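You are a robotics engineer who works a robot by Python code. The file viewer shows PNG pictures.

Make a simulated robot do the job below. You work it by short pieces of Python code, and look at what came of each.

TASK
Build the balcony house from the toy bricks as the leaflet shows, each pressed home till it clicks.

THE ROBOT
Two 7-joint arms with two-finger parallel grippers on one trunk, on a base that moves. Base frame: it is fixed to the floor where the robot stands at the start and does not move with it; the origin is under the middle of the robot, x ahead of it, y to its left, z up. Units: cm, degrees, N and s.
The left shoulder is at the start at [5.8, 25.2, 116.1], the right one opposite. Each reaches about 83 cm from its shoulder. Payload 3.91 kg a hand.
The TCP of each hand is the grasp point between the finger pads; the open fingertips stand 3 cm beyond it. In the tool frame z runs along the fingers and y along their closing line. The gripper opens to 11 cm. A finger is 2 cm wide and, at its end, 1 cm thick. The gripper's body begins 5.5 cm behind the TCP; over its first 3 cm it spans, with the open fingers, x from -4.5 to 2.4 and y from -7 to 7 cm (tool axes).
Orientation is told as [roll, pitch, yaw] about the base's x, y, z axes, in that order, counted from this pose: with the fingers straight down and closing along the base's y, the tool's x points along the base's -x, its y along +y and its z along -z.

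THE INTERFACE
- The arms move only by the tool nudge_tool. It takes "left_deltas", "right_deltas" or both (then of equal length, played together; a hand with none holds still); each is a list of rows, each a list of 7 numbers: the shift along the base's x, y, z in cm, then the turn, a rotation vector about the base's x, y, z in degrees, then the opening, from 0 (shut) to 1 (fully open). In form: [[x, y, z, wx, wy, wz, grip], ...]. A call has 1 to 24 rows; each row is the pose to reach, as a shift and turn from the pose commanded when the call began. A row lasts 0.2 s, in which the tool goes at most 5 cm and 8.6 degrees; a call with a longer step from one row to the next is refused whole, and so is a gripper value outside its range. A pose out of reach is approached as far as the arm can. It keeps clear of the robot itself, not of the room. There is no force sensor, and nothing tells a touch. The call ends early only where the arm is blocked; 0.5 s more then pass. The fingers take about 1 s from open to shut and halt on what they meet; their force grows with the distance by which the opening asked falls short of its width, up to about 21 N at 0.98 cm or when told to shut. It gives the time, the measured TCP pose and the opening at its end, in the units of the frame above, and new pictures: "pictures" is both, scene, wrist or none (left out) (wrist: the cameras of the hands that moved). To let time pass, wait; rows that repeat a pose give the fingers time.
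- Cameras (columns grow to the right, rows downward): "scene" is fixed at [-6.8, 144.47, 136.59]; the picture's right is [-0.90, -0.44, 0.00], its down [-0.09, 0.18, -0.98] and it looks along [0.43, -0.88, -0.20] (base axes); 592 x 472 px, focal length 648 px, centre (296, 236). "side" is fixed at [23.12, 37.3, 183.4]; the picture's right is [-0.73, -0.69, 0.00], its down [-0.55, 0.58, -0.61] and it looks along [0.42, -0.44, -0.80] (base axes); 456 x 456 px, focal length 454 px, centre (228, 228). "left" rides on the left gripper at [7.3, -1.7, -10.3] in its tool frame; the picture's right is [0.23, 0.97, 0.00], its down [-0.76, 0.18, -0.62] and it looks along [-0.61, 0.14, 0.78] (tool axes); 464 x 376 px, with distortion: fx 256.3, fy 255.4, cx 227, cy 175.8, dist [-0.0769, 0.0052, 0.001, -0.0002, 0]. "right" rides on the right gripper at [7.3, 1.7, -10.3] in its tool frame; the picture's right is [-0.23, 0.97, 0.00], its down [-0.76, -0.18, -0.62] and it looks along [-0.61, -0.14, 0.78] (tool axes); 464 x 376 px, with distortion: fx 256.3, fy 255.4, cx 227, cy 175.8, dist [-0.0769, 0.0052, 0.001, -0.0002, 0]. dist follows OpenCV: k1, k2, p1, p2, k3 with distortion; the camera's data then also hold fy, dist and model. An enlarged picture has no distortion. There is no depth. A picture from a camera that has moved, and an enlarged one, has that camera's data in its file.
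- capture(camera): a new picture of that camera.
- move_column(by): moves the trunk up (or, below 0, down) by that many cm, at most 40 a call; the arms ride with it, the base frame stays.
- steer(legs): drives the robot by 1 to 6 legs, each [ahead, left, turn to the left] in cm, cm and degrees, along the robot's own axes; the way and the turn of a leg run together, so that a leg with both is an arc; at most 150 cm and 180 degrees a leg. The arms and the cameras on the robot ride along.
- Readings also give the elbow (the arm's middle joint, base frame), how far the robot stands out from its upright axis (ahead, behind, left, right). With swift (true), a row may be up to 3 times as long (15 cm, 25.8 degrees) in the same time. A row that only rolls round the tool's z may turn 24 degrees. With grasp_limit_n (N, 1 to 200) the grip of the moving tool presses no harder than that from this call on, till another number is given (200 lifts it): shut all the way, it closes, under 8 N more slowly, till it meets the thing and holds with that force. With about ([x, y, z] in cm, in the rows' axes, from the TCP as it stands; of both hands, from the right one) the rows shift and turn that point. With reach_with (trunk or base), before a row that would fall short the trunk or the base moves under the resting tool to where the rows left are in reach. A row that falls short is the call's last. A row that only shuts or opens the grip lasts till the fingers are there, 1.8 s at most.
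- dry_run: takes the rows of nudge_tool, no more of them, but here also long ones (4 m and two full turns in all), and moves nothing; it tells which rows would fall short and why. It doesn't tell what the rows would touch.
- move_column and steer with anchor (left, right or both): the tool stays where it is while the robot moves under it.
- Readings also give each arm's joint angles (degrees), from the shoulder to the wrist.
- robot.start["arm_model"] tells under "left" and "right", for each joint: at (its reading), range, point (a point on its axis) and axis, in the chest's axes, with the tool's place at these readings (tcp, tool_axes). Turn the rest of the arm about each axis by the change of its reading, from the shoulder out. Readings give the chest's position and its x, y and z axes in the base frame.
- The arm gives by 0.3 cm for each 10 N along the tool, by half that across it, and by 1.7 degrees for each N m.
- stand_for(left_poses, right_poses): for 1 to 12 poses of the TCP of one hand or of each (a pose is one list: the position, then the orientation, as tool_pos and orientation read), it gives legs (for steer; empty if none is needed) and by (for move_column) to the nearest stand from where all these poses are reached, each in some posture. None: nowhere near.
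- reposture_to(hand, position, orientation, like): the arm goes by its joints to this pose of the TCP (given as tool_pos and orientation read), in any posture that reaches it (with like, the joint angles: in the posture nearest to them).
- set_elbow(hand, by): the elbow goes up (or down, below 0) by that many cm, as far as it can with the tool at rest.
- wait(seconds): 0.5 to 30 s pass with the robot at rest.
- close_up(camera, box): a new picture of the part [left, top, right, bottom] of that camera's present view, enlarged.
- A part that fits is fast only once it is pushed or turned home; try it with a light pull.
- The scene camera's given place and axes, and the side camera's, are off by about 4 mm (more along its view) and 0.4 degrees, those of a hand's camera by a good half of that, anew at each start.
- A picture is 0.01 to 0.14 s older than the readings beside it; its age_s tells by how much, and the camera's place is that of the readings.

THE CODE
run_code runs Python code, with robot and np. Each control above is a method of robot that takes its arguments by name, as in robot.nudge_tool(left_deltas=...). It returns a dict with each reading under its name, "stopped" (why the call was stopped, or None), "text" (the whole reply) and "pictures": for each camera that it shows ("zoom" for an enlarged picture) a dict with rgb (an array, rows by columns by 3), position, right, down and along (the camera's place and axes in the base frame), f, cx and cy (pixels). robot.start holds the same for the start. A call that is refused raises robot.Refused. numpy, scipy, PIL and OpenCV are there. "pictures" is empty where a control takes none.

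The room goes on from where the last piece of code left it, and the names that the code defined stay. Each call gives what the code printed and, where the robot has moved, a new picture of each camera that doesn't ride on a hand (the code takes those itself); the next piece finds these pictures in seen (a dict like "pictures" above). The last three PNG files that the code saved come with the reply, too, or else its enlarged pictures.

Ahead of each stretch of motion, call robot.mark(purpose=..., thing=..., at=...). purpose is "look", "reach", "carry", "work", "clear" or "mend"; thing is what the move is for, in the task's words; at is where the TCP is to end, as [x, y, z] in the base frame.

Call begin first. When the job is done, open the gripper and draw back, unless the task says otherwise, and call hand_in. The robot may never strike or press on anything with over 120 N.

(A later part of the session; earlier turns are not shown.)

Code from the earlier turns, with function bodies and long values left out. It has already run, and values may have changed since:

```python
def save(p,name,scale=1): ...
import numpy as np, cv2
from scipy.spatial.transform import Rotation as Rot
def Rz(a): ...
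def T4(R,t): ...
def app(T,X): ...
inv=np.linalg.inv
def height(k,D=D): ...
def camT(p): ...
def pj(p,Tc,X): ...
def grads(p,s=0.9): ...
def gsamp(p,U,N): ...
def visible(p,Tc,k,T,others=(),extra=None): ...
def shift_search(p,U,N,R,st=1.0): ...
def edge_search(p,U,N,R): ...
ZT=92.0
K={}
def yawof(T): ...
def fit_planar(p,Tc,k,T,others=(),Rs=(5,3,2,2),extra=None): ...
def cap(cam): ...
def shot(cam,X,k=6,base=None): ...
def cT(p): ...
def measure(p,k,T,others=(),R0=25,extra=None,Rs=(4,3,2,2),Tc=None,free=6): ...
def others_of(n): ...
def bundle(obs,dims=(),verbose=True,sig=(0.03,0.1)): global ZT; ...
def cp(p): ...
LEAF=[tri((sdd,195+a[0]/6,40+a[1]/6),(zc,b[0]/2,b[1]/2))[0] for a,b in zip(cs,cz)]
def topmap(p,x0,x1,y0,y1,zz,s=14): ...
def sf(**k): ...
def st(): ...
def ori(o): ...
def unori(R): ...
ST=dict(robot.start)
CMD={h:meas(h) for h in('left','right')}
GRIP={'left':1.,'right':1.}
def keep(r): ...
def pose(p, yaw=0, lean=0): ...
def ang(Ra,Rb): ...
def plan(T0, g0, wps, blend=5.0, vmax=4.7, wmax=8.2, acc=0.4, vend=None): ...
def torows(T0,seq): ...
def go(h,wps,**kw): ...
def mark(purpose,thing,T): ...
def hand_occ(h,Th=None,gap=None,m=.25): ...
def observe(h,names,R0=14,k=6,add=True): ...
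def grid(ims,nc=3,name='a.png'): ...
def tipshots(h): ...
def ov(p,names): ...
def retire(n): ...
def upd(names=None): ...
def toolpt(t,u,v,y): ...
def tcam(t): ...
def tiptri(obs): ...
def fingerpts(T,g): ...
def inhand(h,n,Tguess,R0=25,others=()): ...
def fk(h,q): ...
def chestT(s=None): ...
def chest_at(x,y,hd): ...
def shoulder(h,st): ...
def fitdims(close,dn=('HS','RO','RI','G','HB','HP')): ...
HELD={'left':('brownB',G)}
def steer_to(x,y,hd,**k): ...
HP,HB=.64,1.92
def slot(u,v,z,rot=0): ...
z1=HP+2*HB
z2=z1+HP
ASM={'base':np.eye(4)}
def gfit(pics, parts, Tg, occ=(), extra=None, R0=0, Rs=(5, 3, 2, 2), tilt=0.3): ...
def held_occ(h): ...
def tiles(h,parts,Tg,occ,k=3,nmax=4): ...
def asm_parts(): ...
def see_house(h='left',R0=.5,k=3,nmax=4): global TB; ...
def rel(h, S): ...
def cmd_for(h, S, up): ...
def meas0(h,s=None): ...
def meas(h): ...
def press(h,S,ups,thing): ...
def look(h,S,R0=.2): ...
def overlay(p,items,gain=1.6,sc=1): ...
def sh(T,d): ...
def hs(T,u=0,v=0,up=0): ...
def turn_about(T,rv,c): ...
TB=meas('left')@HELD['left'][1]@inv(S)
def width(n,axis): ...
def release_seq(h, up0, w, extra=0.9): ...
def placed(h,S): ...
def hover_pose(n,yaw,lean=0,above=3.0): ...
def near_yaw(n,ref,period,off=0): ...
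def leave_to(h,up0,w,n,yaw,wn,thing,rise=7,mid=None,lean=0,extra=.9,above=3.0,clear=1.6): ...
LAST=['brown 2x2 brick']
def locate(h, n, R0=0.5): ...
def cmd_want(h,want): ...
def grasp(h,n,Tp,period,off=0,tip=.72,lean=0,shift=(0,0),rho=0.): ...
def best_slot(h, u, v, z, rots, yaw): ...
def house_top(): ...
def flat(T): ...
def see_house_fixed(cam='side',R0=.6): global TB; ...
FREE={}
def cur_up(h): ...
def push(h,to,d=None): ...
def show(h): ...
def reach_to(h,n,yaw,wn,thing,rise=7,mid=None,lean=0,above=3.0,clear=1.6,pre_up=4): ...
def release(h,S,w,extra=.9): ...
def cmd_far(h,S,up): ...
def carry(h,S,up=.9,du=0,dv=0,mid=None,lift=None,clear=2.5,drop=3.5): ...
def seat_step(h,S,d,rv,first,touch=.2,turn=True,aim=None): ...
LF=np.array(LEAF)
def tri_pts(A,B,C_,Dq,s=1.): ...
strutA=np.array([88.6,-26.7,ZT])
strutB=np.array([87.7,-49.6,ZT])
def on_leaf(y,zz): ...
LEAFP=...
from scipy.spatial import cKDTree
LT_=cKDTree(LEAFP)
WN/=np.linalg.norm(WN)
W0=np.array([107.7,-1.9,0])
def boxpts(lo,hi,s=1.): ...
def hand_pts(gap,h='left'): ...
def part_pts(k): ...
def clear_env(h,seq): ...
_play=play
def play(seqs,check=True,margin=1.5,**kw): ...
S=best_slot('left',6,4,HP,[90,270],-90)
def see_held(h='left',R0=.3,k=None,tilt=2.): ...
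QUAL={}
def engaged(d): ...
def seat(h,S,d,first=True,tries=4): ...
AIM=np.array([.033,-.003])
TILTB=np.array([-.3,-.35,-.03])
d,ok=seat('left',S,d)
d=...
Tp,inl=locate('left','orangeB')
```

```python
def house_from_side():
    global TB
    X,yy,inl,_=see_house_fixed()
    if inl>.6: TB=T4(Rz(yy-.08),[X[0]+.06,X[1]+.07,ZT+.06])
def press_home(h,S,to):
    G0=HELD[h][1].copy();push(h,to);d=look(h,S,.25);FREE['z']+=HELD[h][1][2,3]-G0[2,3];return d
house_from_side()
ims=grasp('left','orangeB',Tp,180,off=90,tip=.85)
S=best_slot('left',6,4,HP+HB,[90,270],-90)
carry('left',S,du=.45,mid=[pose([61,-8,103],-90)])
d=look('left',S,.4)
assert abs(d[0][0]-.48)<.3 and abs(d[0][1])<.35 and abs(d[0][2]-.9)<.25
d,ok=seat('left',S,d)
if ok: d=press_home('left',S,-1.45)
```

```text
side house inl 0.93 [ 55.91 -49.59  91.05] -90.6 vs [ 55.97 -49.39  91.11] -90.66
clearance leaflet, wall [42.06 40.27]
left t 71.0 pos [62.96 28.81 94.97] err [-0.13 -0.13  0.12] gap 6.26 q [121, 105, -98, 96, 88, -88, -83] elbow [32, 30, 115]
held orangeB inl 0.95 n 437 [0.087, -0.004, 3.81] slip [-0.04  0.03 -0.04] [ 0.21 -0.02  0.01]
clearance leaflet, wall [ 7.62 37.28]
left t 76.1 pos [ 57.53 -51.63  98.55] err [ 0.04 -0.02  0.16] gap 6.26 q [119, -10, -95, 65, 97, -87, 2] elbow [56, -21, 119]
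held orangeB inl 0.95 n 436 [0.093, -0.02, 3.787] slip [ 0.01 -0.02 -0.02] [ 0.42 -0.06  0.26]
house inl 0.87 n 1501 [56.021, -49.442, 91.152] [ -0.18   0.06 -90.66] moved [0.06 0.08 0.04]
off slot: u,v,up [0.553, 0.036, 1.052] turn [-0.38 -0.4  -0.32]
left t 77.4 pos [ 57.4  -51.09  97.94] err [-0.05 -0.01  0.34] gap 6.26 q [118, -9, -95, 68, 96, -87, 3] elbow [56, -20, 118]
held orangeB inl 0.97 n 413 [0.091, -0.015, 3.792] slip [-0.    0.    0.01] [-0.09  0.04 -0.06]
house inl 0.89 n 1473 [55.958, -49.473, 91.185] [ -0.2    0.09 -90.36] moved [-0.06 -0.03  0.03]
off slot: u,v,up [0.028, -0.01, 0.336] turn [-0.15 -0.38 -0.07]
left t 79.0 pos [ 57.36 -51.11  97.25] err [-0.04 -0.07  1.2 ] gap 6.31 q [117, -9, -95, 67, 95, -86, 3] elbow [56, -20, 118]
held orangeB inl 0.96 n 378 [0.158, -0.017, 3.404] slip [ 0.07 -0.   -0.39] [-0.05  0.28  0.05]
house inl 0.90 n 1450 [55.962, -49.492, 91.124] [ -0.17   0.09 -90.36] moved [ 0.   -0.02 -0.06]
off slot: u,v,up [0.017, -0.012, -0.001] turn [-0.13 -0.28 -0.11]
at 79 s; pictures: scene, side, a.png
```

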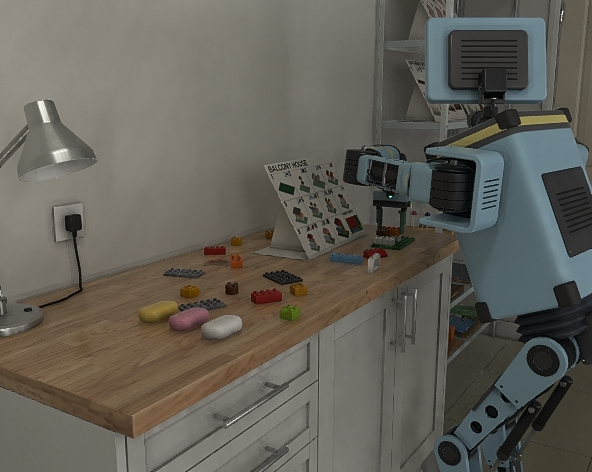

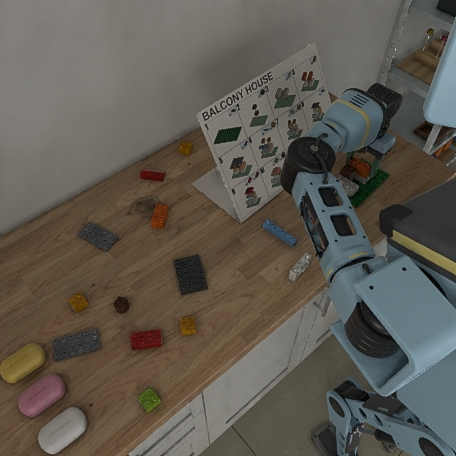

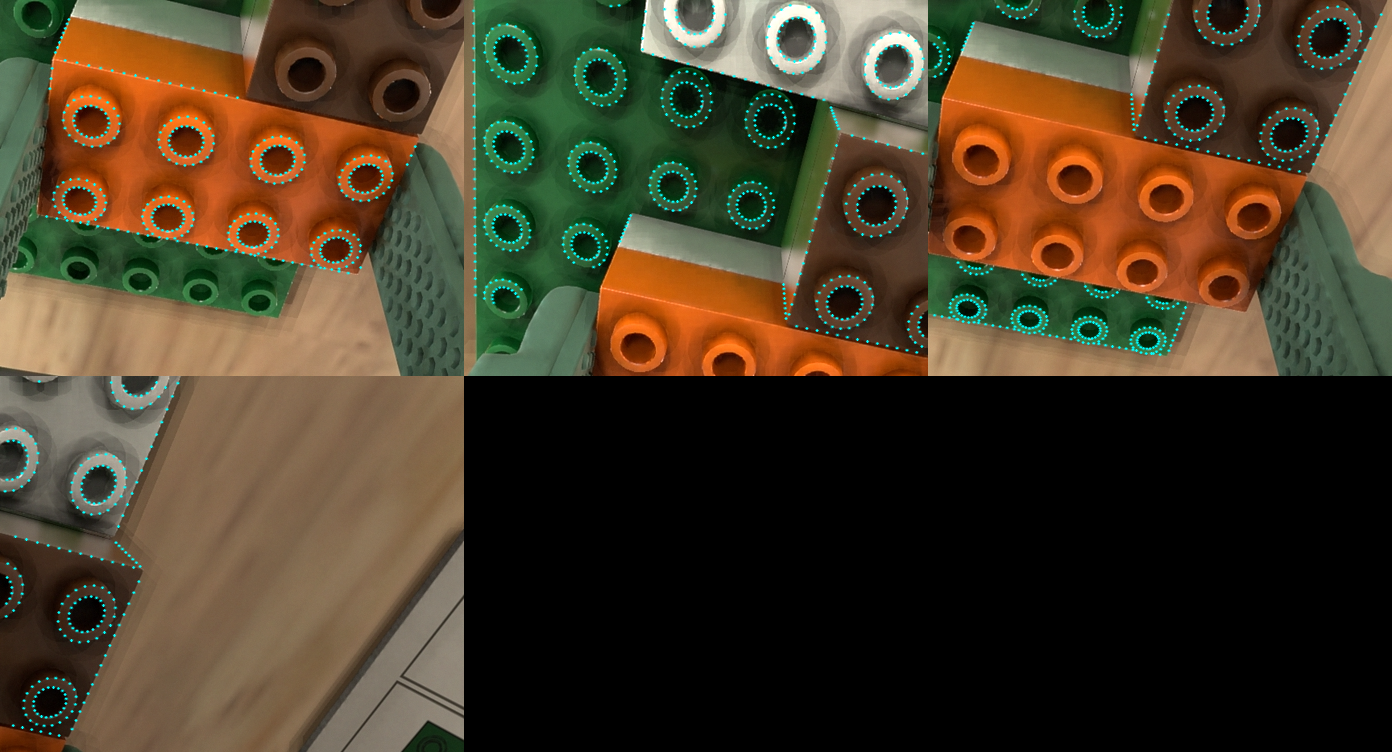

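```python
release('left',S,6.4)
reach_to('left','orangeA',near_yaw('orangeA',-130,180,90),6.4,'orange 2x4 brick',rise=7,mid=[pose([62,-8,104],-118)])
Tp,inl=locate('left','orangeA')
house_from_side()
```

```text
left t 79.8 pos [ 57.43 -51.09  96.98] err [-0.03 -0.12  0.13] gap 7.27 q [118, -9, -96, 68, 96, -85, 3] elbow [56, -20, 118]
clearance leaflet, wall [ 5.05 13.65]
left t 84.1 pos [86.16 -3.78 99.19] err [-0.09  0.15 -0.03] gap 8.07 q [115, 45, -90, 60, 90, -91, -112] elbow [58, 10, 117]
orangeA inl 0.97 n 465 [86.214, -3.716, 91.067] -53.94 moved [-0.1   0.13  0.02] -0.05
side house inl 0.92 [ 55.87 -49.57  91.05] -90.25 vs [ 55.96 -49.49  91.11] -90.36
at 84 s; pictures: scene, side, a.png
```

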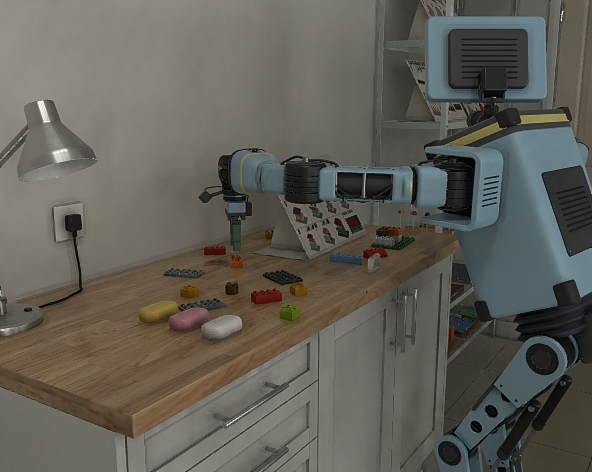

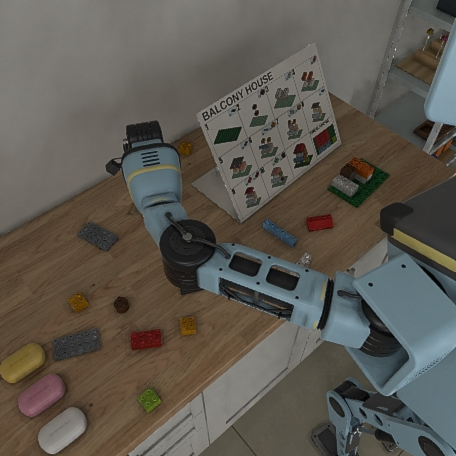

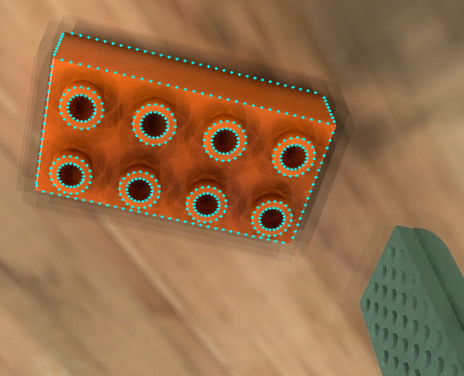

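```python
pb=dict(cap('left'),cam='left');save(overlay(pb,[],1.5,2.5),'b.png')
ims=grasp('left','orangeA',Tp,180,off=90,tip=.85)
S=best_slot('left',2,4,HP+HB,[90,270],-90)
carry('left',S,du=-.45,mid=[pose([62,-7,103],-118)])
d=look('left',S,.4)
assert abs(d[0][0]+.42)<.3 and abs(d[0][1])<.35 and abs(d[0][2]-.9)<.25
d,ok=seat('left',S,d)
if ok: d=press_home('left',S,-1.4)
```

```text
clearance leaflet, wall [ 7.54 13.64]
left t 86.2 pos [86.16 -3.73 95.09] err [-0.15  0.08 -0.09] gap 6.23 q [113, 45, -93, 60, 91, -86, -112] elbow [59, 10, 116]
held orangeA inl 0.96 n 434 [-0.015, -0.013, 3.838] slip [-0.1   0.02  0.05] [ 0.   -0.    0.25]
clearance leaflet, wall [ 5.34 13.64]
left t 90.3 pos [ 57.52 -44.14  98.53] err [-0.09 -0.17  0.03] gap 6.23 q [119, 4, -95, 86, 96, -86, 9] elbow [59, -14, 119]
held orangeA inl 0.91 n 434 [-0.011, -0.024, 3.823] slip [ 0.   -0.01 -0.01] [ 0.3  -0.08  0.18]
house inl 0.92 n 1129 [55.919, -49.565, 91.211] [ -0.15  -0.27 -90.37] moved [-0.01 -0.06  0.1 ]
off slot: u,v,up [-0.303, -0.026, 0.872] turn [-0.42 -0.29 -0.22]
left t 91.5 pos [ 57.51 -44.47  97.94] err [-0.03 -0.05  0.23] gap 6.23 q [118, 4, -95, 86, 95, -85, 9] elbow [59, -14, 119]
held orangeA inl 0.90 n 434 [-0.022, -0.02, 3.83] slip [-0.01  0.    0.01] [-0.09 -0.15 -0.05]
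house inl 0.90 n 651 [55.945, -49.527, 91.173] [ -0.27  -0.06 -90.44] moved [ 0.03  0.04 -0.04]
off slot: u,v,up [-0.086, 0.012, 0.411] turn [-0.23 -0.68  0.4 ]
left t 92.6 pos [ 57.45 -44.64  97.95] err [-0.13 -0.11  0.13] gap 6.23 q [118, 3, -95, 86, 95, -85, 9] elbow [59, -14, 119]
held orangeA inl 0.92 n 434 [-0.025, -0.019, 3.833] slip [-0.  0.  0.] [-0.   -0.04  0.01]
house inl 0.88 n 673 [55.898, -49.541, 91.101] [ -0.27  -0.03 -90.46] moved [-0.05 -0.01 -0.07]
off slot: u,v,up [0.059, -0.048, 0.377] turn [-0.13 -0.81 -0.13]
left t 93.6 pos [ 57.49 -44.54  97.95] err [0.04 0.   0.28] gap 6.23 q [118, 3, -95, 86, 95, -85, 8] elbow [59, -14, 119]
held orangeA inl 0.92 n 434 [-0.024, -0.02, 3.831] slip [ 0. -0. -0.] [ 0.01 -0.01  0.  ]
house inl 0.90 n 679 [55.988, -49.474, 91.234] [ -0.23  -0.07 -90.54] moved [0.09 0.07 0.13]
off slot: u,v,up [-0.005, 0.066, 0.404] turn [-0.18 -0.82 -0.06]
left t 94.8 pos [ 57.5  -44.54  97.95] err [0.1  0.03 0.28] gap 6.23 q [118, 3, -95, 86, 95, -86, 8] elbow [60, -14, 120]
held orangeA inl 0.92 n 434 [-0.024, -0.02, 3.832] slip [-0.  0.  0.] [ 0.01 -0.01 -0.  ]
house inl 0.89 n 677 [55.99, -49.476, 91.23] [ -0.21  -0.04 -90.55] moved [ 0. -0. -0.]
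off slot: u,v,up [-0.011, 0.071, 0.405] turn [-0.19 -0.86 -0.04]
at 95 s; pictures: scene, side, b.png, a.png
```

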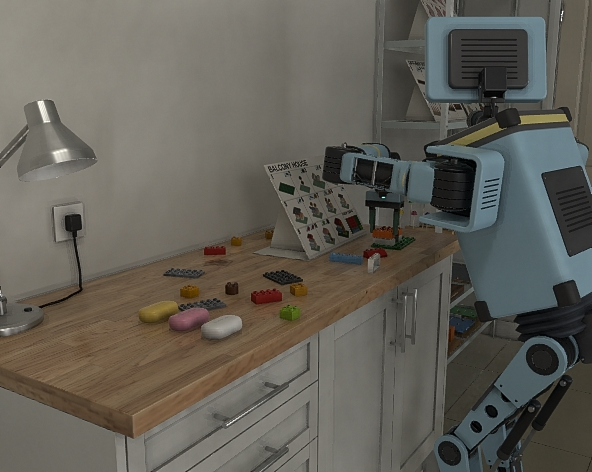

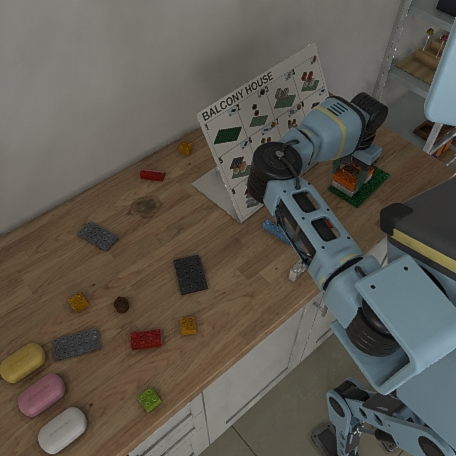

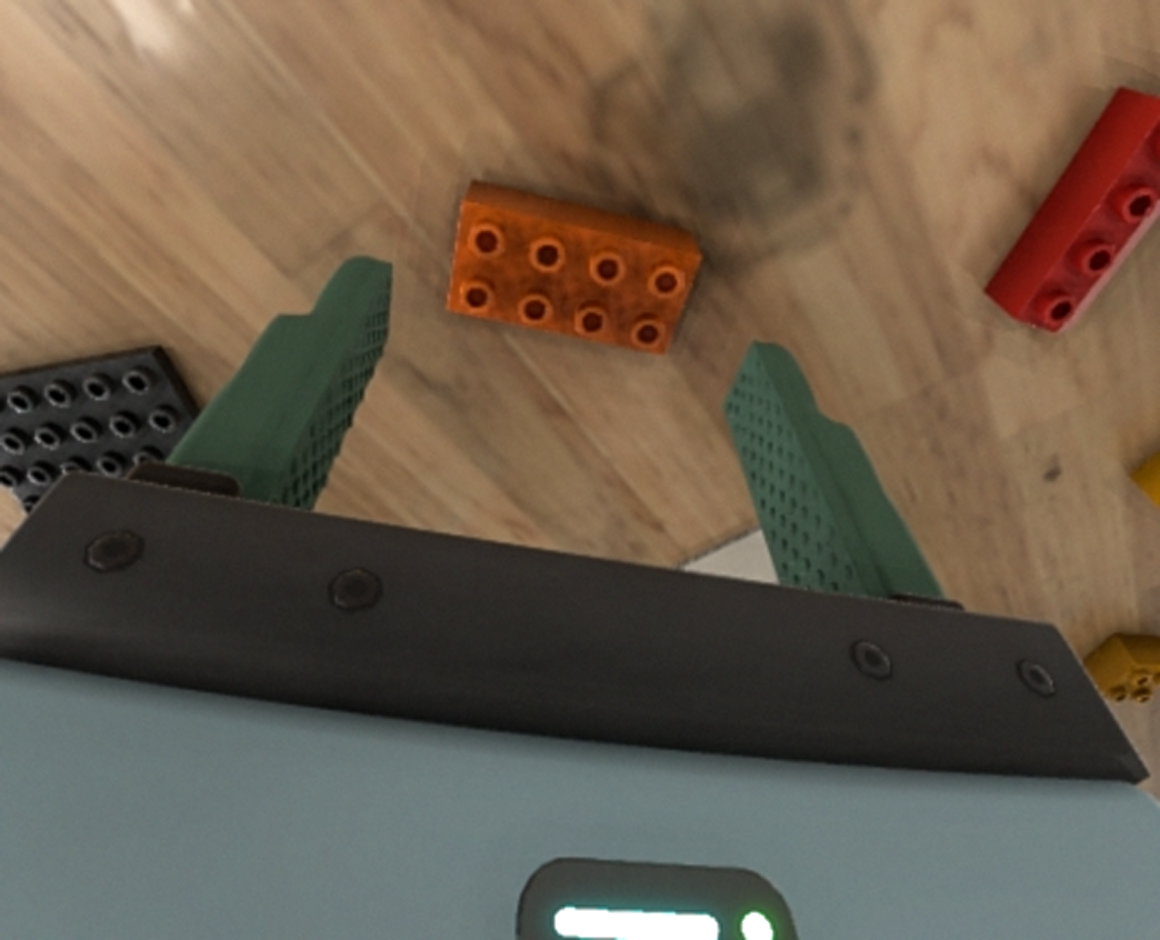

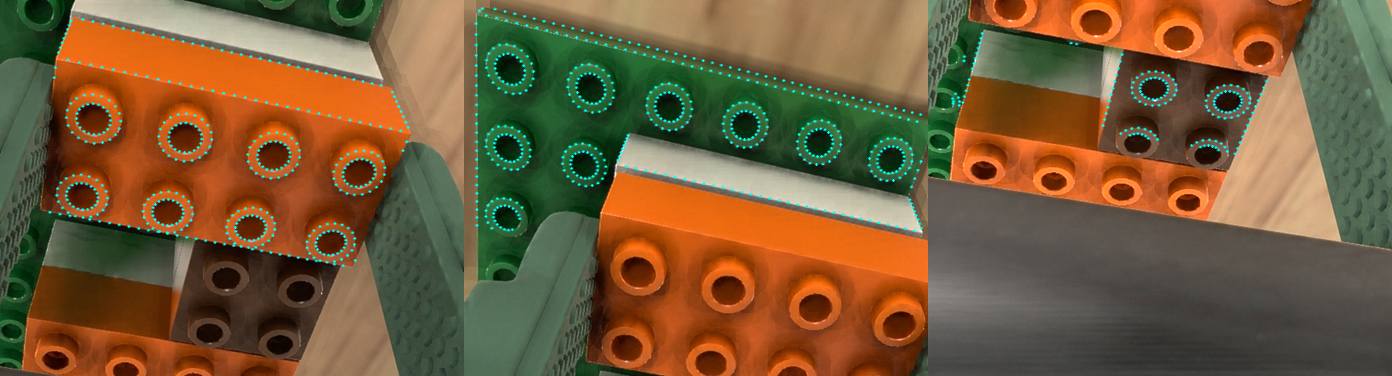

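```python
def slide(h,d,over=.11,load=.09,aim=None):
    C=CMD[h].copy();e=(np.array([.028,-.005]) if aim is None else np.array(aim))-d[0][:2];L_=np.linalg.norm(e);e=e/L_
    C=sh(C,[0,0,FREE['z']+d[0][2]-load-C[2,3]]);tot=L_+over
    seq=[(hs(C,e[0]*s*tot,e[1]*s*tot,-dz),GRIP[h]) for s,dz in((.2,0),(.5,0),(.8,.0),(1,.03),(1,.1))]
    mark('work',LAST[0],sh(C,[0,0,-.3]));play({h:seq},check=False)
slide('left',d)
d=look('left',S,.2)
```

```text
left t 96.0 pos [ 57.38 -44.64  98.  ] err [-0.08  0.02  0.11] gap 6.23 q [118, 3, -95, 86, 95, -85, 9] elbow [59, -14, 119]
held orangeA inl 0.94 n 434 [-0.024, -0.02, 3.831] slip [-0. -0. -0.] [ 0.   -0.03  0.02]
house inl 0.92 n 766 [55.71, -49.523, 91.103] [ -0.36   0.27 -90.55] moved [-0.28 -0.05 -0.13]
off slot: u,v,up [0.018, -0.014, 0.352] turn [ 0.01 -1.12  0.01]
at 96 s; pictures: scene, side, a.png
```

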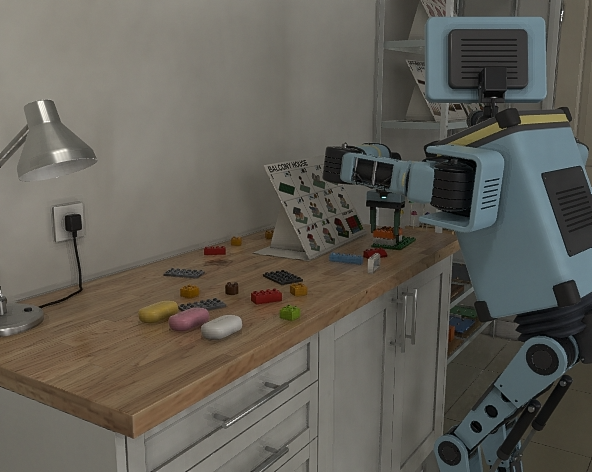

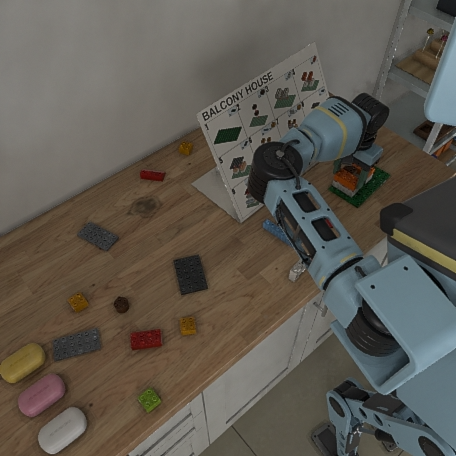

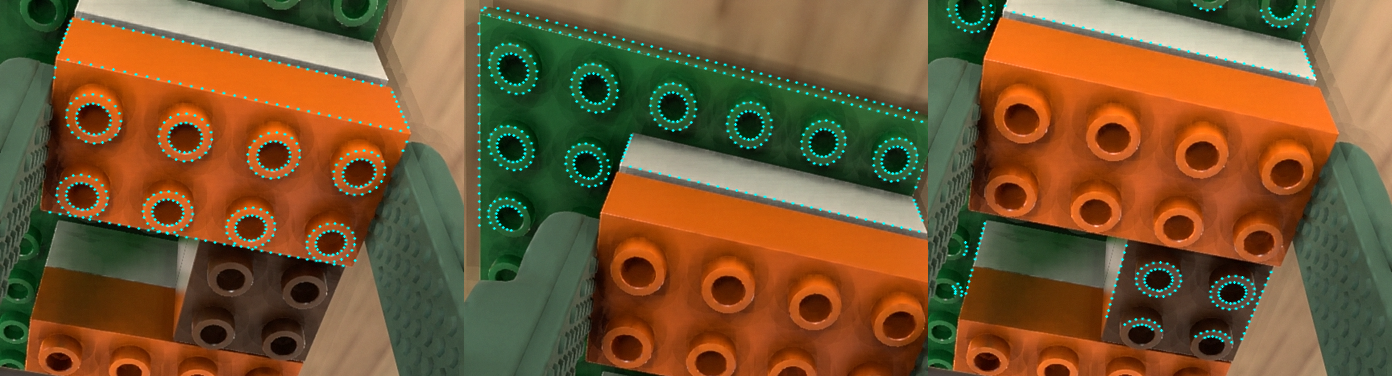

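```python
d=press_home('left',S,-1.45)
```

```text
left t 97.6 pos [ 57.35 -44.67  97.44] err [-0.07 -0.02  1.31] gap 6.27 q [118, 3, -95, 86, 94, -85, 9] elbow [59, -14, 119]
held orangeA inl 0.93 n 386 [0.019, -0.031, 3.691] slip [ 0.04 -0.01 -0.14] [0.33 0.72 0.1 ]
house inl 0.91 n 792 [55.739, -49.561, 91.158] [ -0.2   -0.14 -90.51] moved [ 0.03 -0.04  0.05]
off slot: u,v,up [0.018, -0.014, 0.001] turn [-0.24 -0.28 -0.12]
at 98 s; pictures: scene, side, a.png
```

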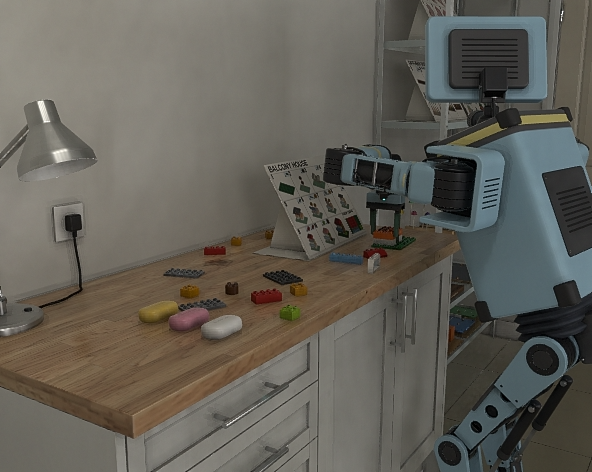

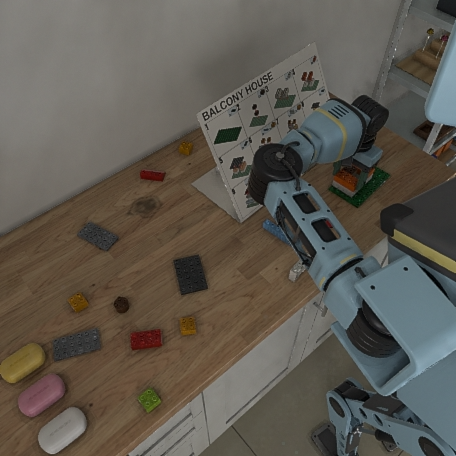

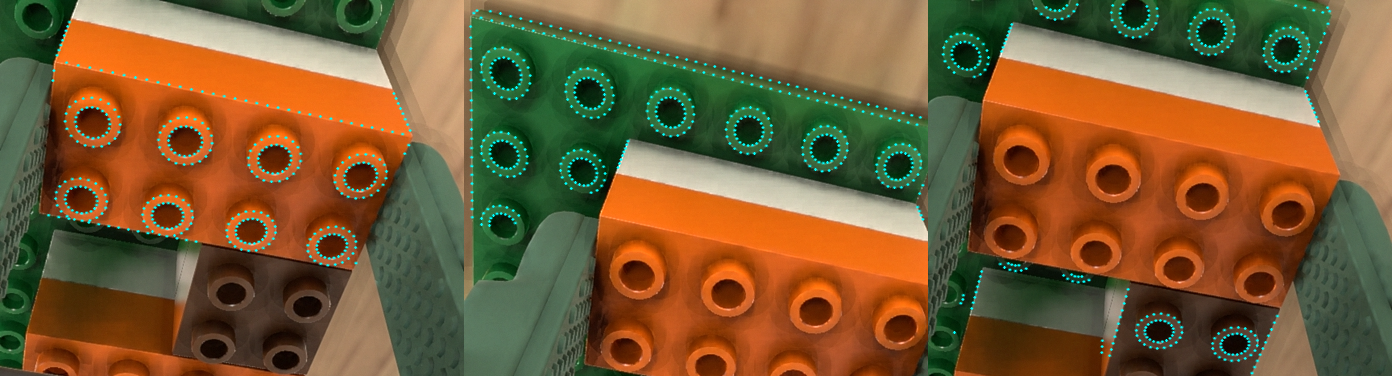

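```python
release('left',S,6.4)
reach_to('left','greyB',near_yaw('greyB',-110,180,0),4.8,'grey 3x6 plate',rise=7,above=3.5,mid=[pose([62,-8,105],-102)])
Tp,inl=locate('left','greyB')
house_from_side()
```

```text
left t 98.3 pos [ 57.26 -44.8   97.68] err [-0.22 -0.13  0.05] gap 7.27 q [118, 3, -95, 86, 94, -86, 9] elbow [59, -14, 119]
clearance leaflet, wall [ 7.59 30.2 ]
left t 103.0 pos [73.18 31.31 98.33] err [-0.35  0.08  0.13] gap 6.36 q [107, 86, -81, 66, 88, -92, -122] elbow [43, 27, 117]
greyB inl 0.98 n 940 [73.251, 31.413, 91.175] -119.59 moved [-0.21  0.13  0.13] -0.08
side house inl 0.93 [ 55.7  -49.68  91.05] -90.35 vs [ 55.74 -49.56  91.11] -90.51
at 103 s; pictures: scene, side, a.png
```

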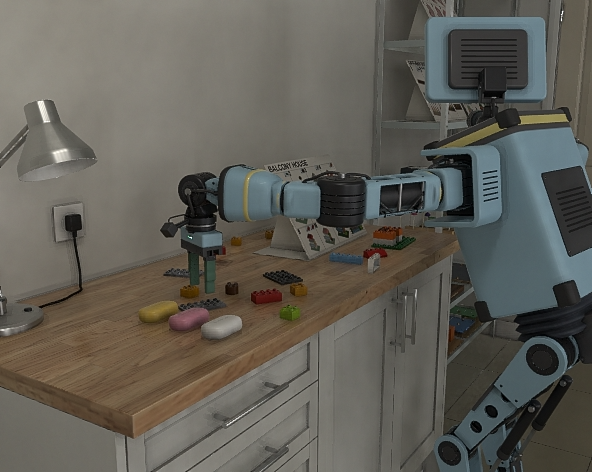

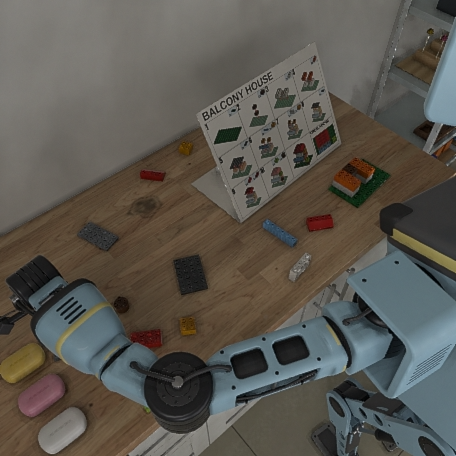

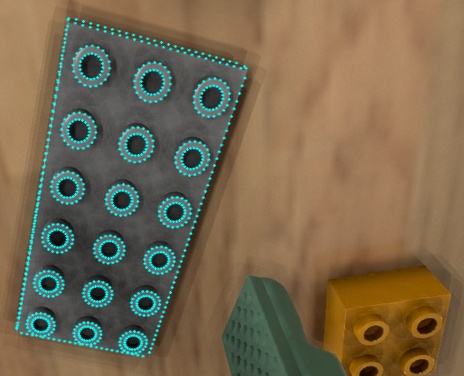

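```python
ims=grasp('left','greyB',Tp,180,off=0,tip=.1,shift=(-.4,0));grid(ims)
q=shot('scene',app(meas('left'),[0,0,2]),6);save(overlay(q,[],1.6,2),'b.png')
```

```text
clearance leaflet, wall [42.96 29.89]
left t 104.9 pos [73.45 31.63 94.37] err [-0.16 -0.05  0.  ] gap 4.68 q [102, 84, -83, 64, 91, -86, -124] elbow [43, 27, 116]
held greyB inl 0.96 n 649 [-0.373, -0.008, 3.078] slip [0.   0.02 0.11] [-0.28 -0.19  0.06]
at 105 s; pictures: scene, side, a.png, b.png
```

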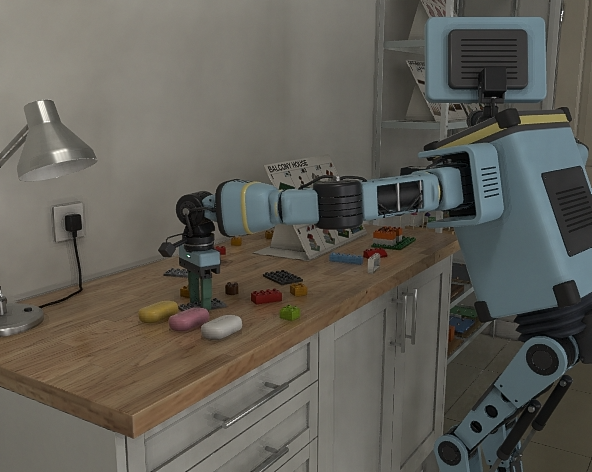

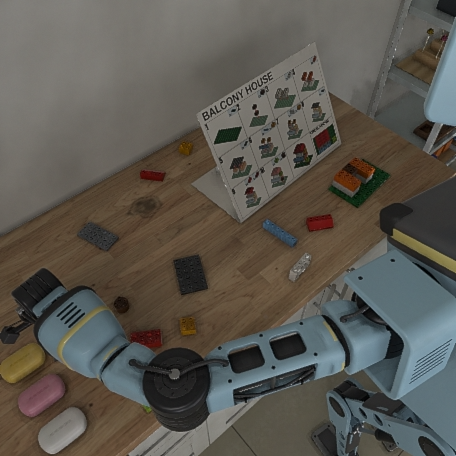

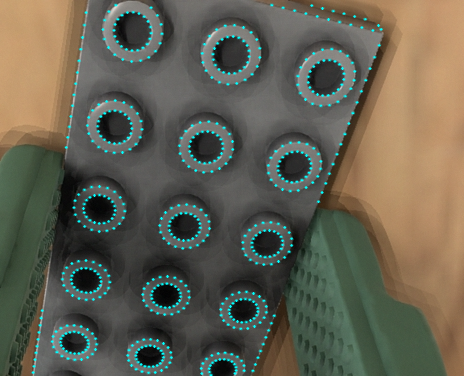

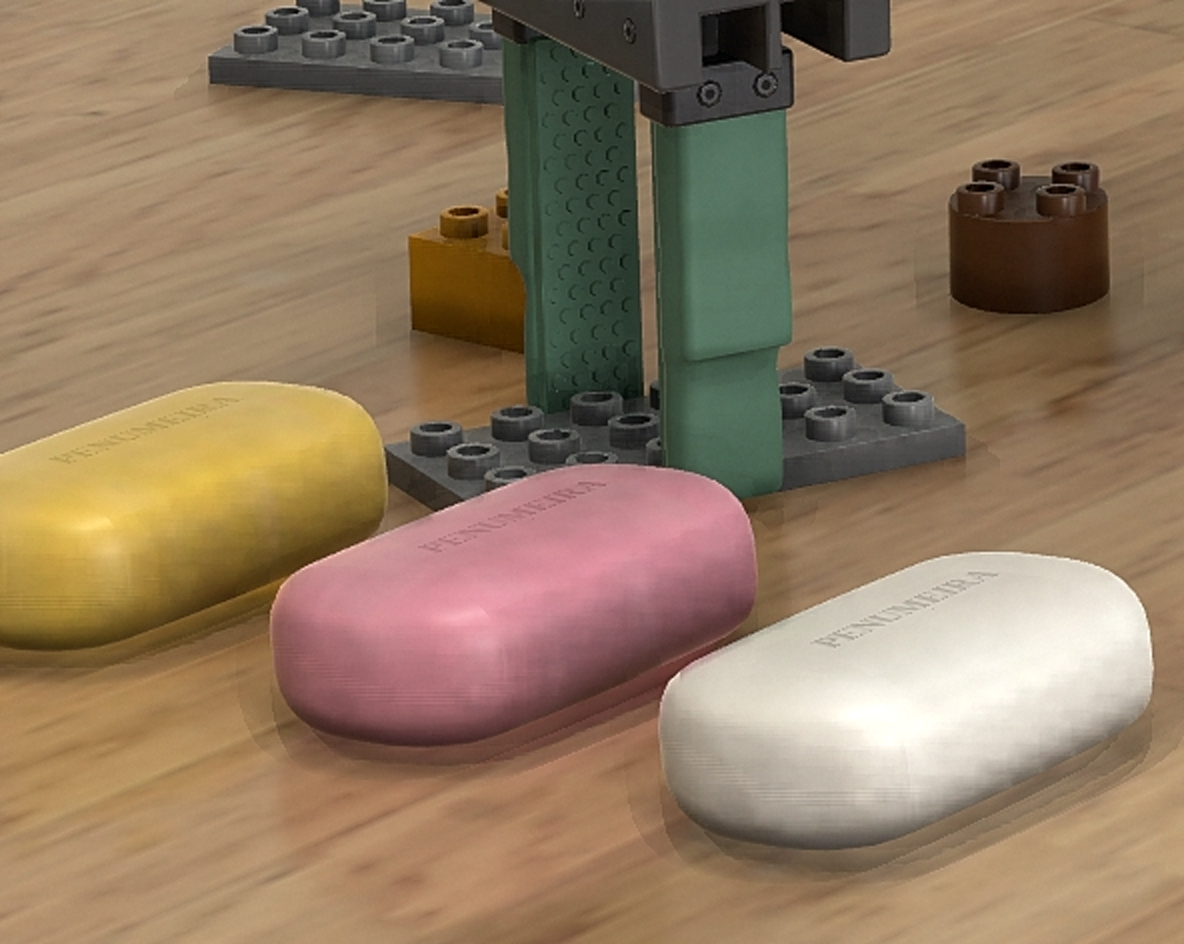

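```python
def set_bias(yaw,tilt=(-.2,-.3,-.05),aim=(.024,-.008)):
    global AIM,TILTB
    R=Rz(yaw+90);AIM=(R@np.r_[aim,0])[:2];TILTB=R@np.array(tilt)
def engaged(d): return d[0][2]<.37 and np.abs(d[0][:2]-AIM).max()<.05
def seat(h,S,d,first=True,tries=3):
    for i in range(tries):
        if first and i==0: seat_step(h,S,*d,True)
        elif abs(d[1][2]-TILTB[2])>.45 and max(K[HELD[h][0]][1:])>2 or np.linalg.norm(d[0][:2]-AIM)>.2: seat_step(h,S,*d,False)
        else: slide(h,d,aim=AIM)
        d=look(h,S,.2)
        if engaged(d): return d,True
        if np.abs(d[0][:2]).max()>.3 or d[0][2]>.55 or QUAL['held']<.6: break
    return d,False
set_bias(-180,tilt=(-.15,-.1,-.05))
S=best_slot('left',2.5,3,z1,[90,270],-180)
carry('left',S,up=1.0,mid=[pose([61,-8,103],-150)])
d=look('left',S,.4)
```

```text
clearance leaflet, wall [ 8.63 29.89]
left t 110.0 pos [ 56.11 -45.51  99.62] err [-0.21  0.    0.06] gap 4.68 q [113, 1, -85, 86, 88, -95, -79] elbow [59, -15, 116]
held greyB inl 0.95 n 649 [-0.372, -0.007, 3.069] slip [ 0.    0.   -0.01] [-0.03 -0.02  0.01]
house inl 0.93 n 1235 [55.704, -49.491, 91.215] [ -0.08   0.2  -90.46] moved [-0.05  0.12  0.11]
off slot: u,v,up [0.088, -0.053, 0.942] turn [ 0.63 -0.4   0.21]
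at 110 s; pictures: scene, side, a.png
```

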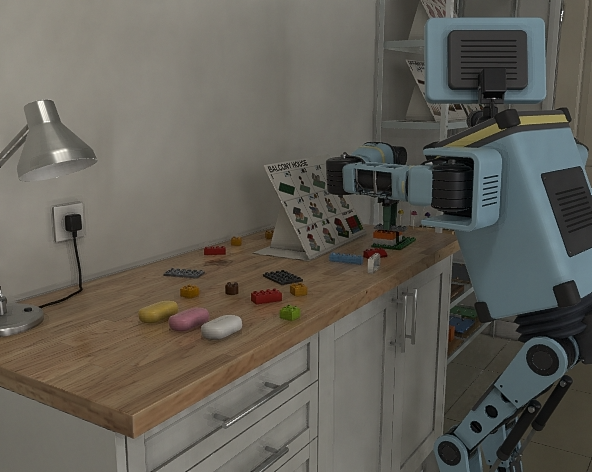

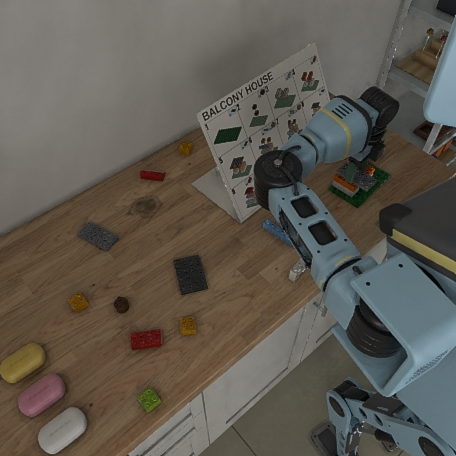

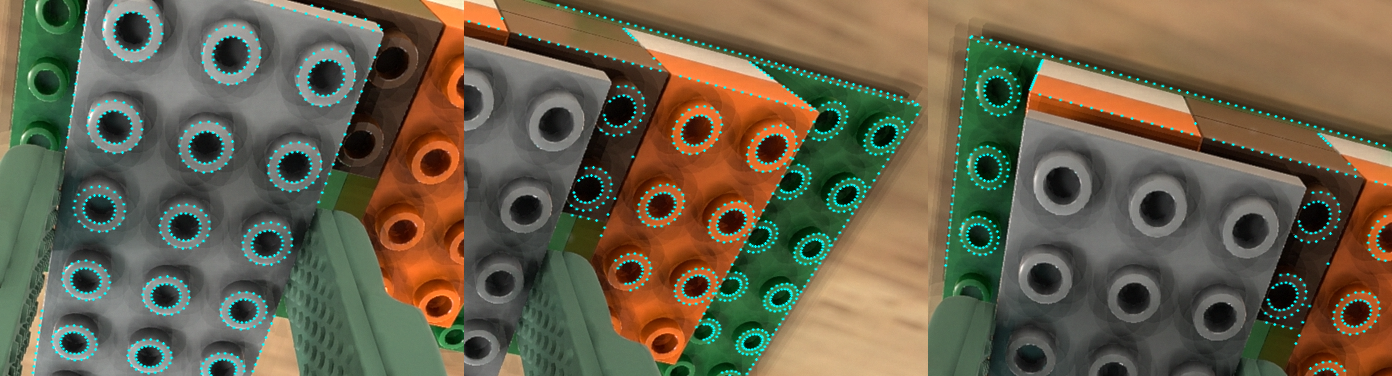

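```python
d,ok=seat('left',S,d,tries=2);print(ok)
```

```text
left t 111.1 pos [ 56.17 -45.59  99.24] err [-0.12  0.08  0.08] gap 4.68 q [112, 1, -85, 85, 89, -95, -80] elbow [59, -15, 116]
held greyB inl 0.95 n 649 [-0.373, -0.007, 3.069] slip [-0. -0.  0.] [ 0.02 -0.01  0.  ]
house inl 0.93 n 1242 [55.729, -49.427, 91.072] [ -0.16   0.17 -90.58] moved [ 0.03  0.06 -0.14]
off slot: u,v,up [-0.006, 0.004, 0.368] turn [-0.17  0.26 -0.03]
True
at 111 s; pictures: scene, side, a.png
```

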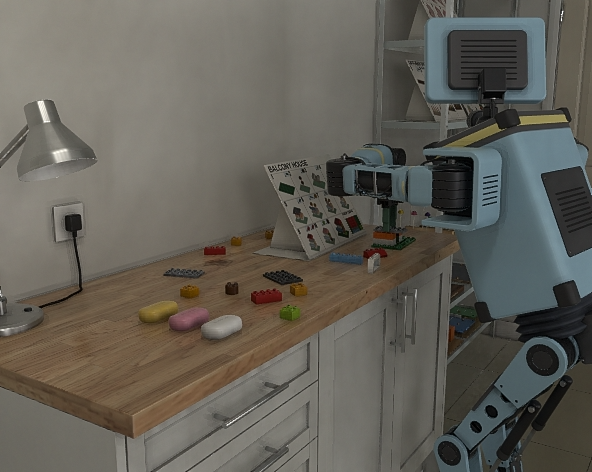

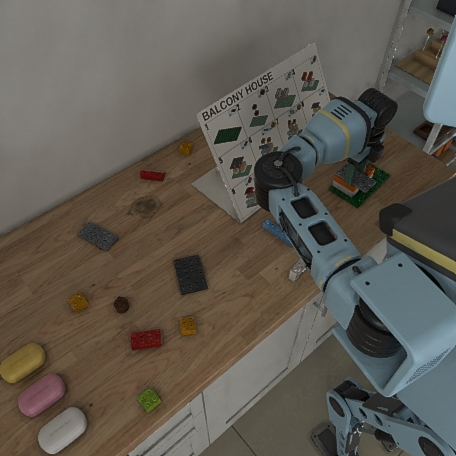

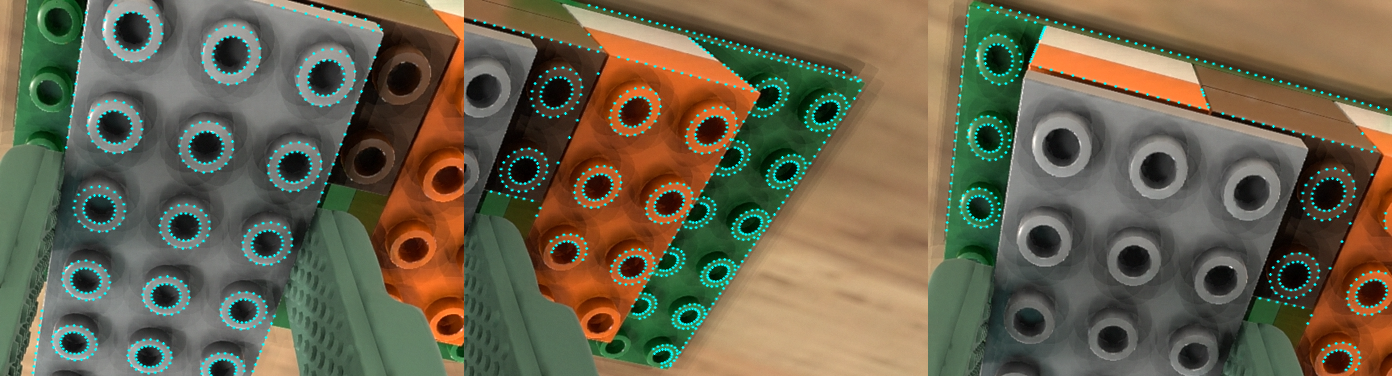

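```python
d=press_home('left',S,-.35)
```

```text
left t 111.6 pos [ 56.06 -45.47  99.22] err [-0.26  0.08  0.6 ] gap 4.7 q [112, 1, -85, 85, 88, -95, -80] elbow [59, -15, 115]
held greyB inl 0.94 n 650 [-0.373, -0.006, 3.07] slip [-0.  0.  0.] [-0.04  0.17 -0.01]
house inl 0.93 n 1228 [55.627, -49.431, 91.099] [ -0.03   0.23 -90.63] moved [-0.1  -0.    0.03]
off slot: u,v,up [-0.003, 0.002, 0.306] turn [0.33 0.03 0.02]
at 112 s; pictures: scene, side, a.png
```

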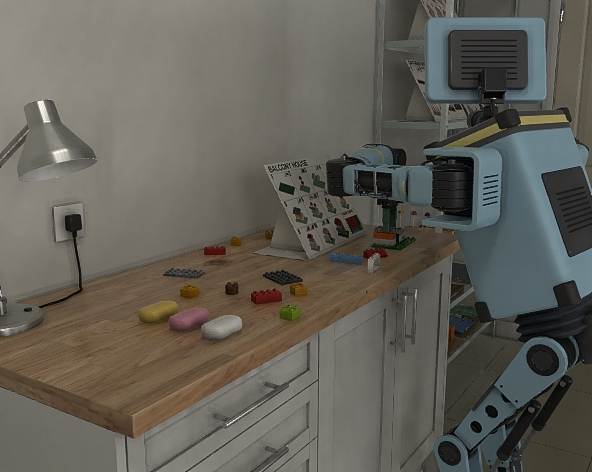

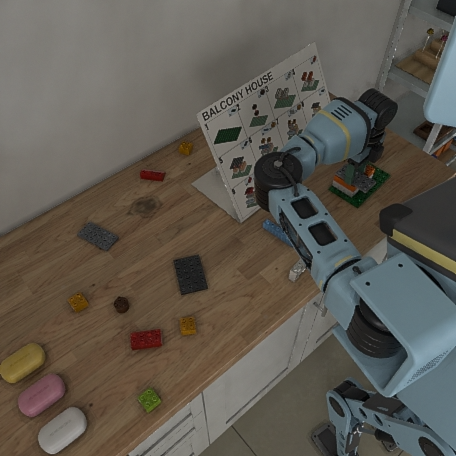

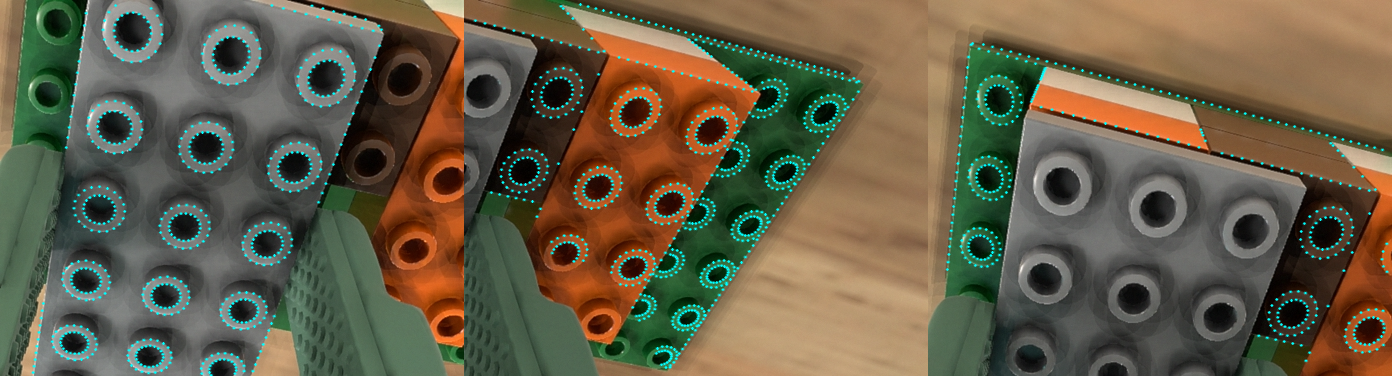

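```python
def check_part(n,h='left',up=0.,R0=.15,k=3,nmax=3):
    global TB
    S=ASM[n];rest=[(K[m],T) for m,T in ASM.items() if m!=n];Sp=T4(np.eye(3),[0,0,up])@S
    occ=[(K[n],TB@Sp)]+held_occ(h);pics=tiles(h,rest,TB,occ,k,4)
    T,inl,ims,c=gfit(pics,rest,TB,occ,hand_occ(h),R0=R0);TB=T
    occ=[(kk,TB@T2) for kk,T2 in rest if T2[2,3]+height(kk)>S[2,3]+.1]+held_occ(h);me=[(K[n],np.eye(4))];pics=tiles(h,me,TB@Sp,occ,k,nmax);best=None
    for u0 in sorted({up,0.,.3}):
        r=gfit(pics,me,TB@T4(np.eye(3),[0,0,u0])@S,occ,hand_occ(h),R0=0,tilt=2.)
        if best is None or r[1]>best[1]: best=r
    Tn,inl2,ims2,c2=best;Tr=inv(TB)@Tn
    print(n,'rest inl %.2f (%d) part inl %.2f (%d)'%(inl,c,inl2,c2),'off',(Tr[:3,3]-S[:3,3]).round(3).tolist(),Rot.from_matrix(Tr[:3,:3]@S[:3,:3].T).as_rotvec(degrees=True));grid(ims2+ims)
    return Tr[:3,3]-S[:3,3]
def top_press(h,S,w,u,v,ztop,up_now,defl,gap=.5,extra=.7):
    # let go, lift over the studs, close, press on the stud tops; ztop: height of the stud tops when home
    n,G=HELD[h];C=CMD[h].copy();M_=meas(h);Cf=sh(C,[0,0,FREE['z']+up_now-C[2,3]])   # unloaded pose
    tipnow=app(inv(TB),app(M_,[0,0,3.]));want=np.array([(u-5)*1.6,(v-3)*1.6,ztop]);dlt=want-tipnow
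    g=min(1,(w+extra)/11);g2=gap/11;placed(h,S)
    H=hs(Cf,dlt[0],dlt[1],dlt[2]);FREE['z']=H[2,3]
    a=sh(Cf,[0,0,dlt[2]+up_now+.7]);b=sh(H,[0,0,up_now+.7])
    mark('work',LAST[0],H)
    seq=[(Cf,GRIP[h]),(Cf,g),(sh(Cf,[0,0,.5]),g),(a,g),(T4(a[:3,:3],(a[:3,3]+b[:3,3])/2),g),(b,g*.6),(b,g2)]
    n_=int(np.ceil((up_now+.7+defl)/.35));seq+=[(sh(H,[0,0,z_]),g2) for z_ in np.linspace(up_now+.7,-defl,n_+1)[1:]]
    play({h:seq},check=False)
top_press('left',S,4.8,2.0,4.0,z2+.42,.3,1.85)
check_part('greyB')
```

```text
left t 115.8 pos [ 57.3  -44.68  99.47] err [-0.21  0.2   1.53] gap 0.57 q [112, 3, -85, 85, 88, -95, -82] elbow [59, -14, 116]
greyB rest inl 0.88 (1373) part inl 0.85 (244) off [-0.059, 0.013, 0.215] [-1.64  1.16 -0.23]
at 116 s; pictures: scene, side, a.png
```

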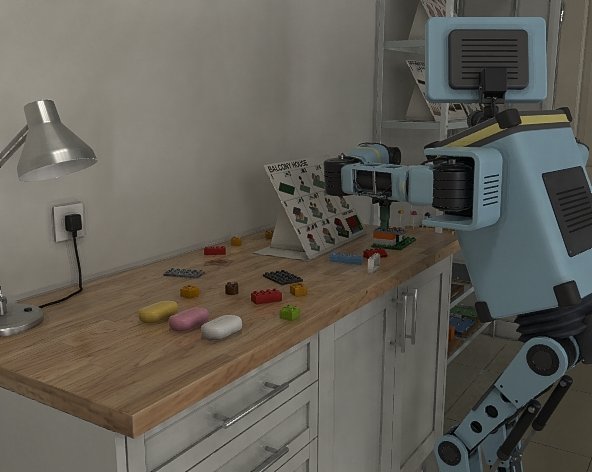

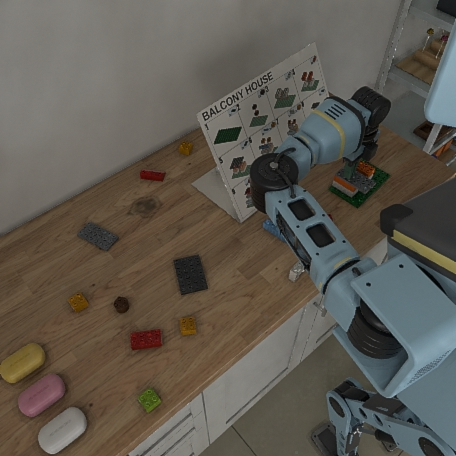

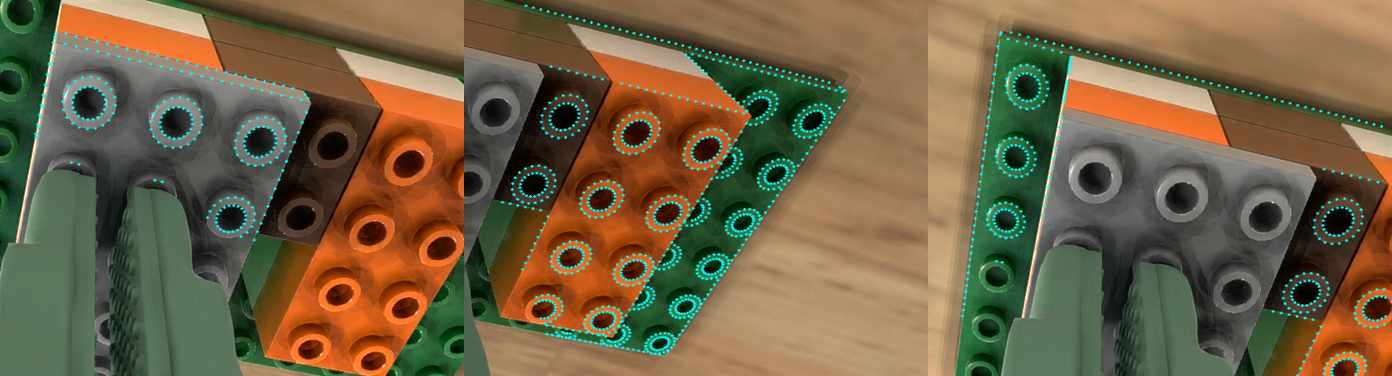

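```python
q1=shot('left',app(TB,[(2.5-5)*1.6,4.0,z2]),3.6);q2=shot('scene',app(TB,[-4,0,5]),6)
def ovh(q,names,sc=2,gain=1.6): return overlay(q,[(visible(q,cT(q),K[n],TB@ASM[n],[(K[m],TB@ASM[m]) for m in ASM if m!=n])[1],(0,255,255)) for n in names],gain,sc)
save(overlay(q1,[],1.6,3),'a.png');save(overlay(q2,[],1.8,4)[400:1500,600:1800],'b.png')
print(app(inv(TB),app(meas('left'),[0,0,3.])),z2+.42)
```

```text
[-4.81  1.62  5.3 ] 5.539999999999999
at 116 s; pictures: a.png, b.png
```

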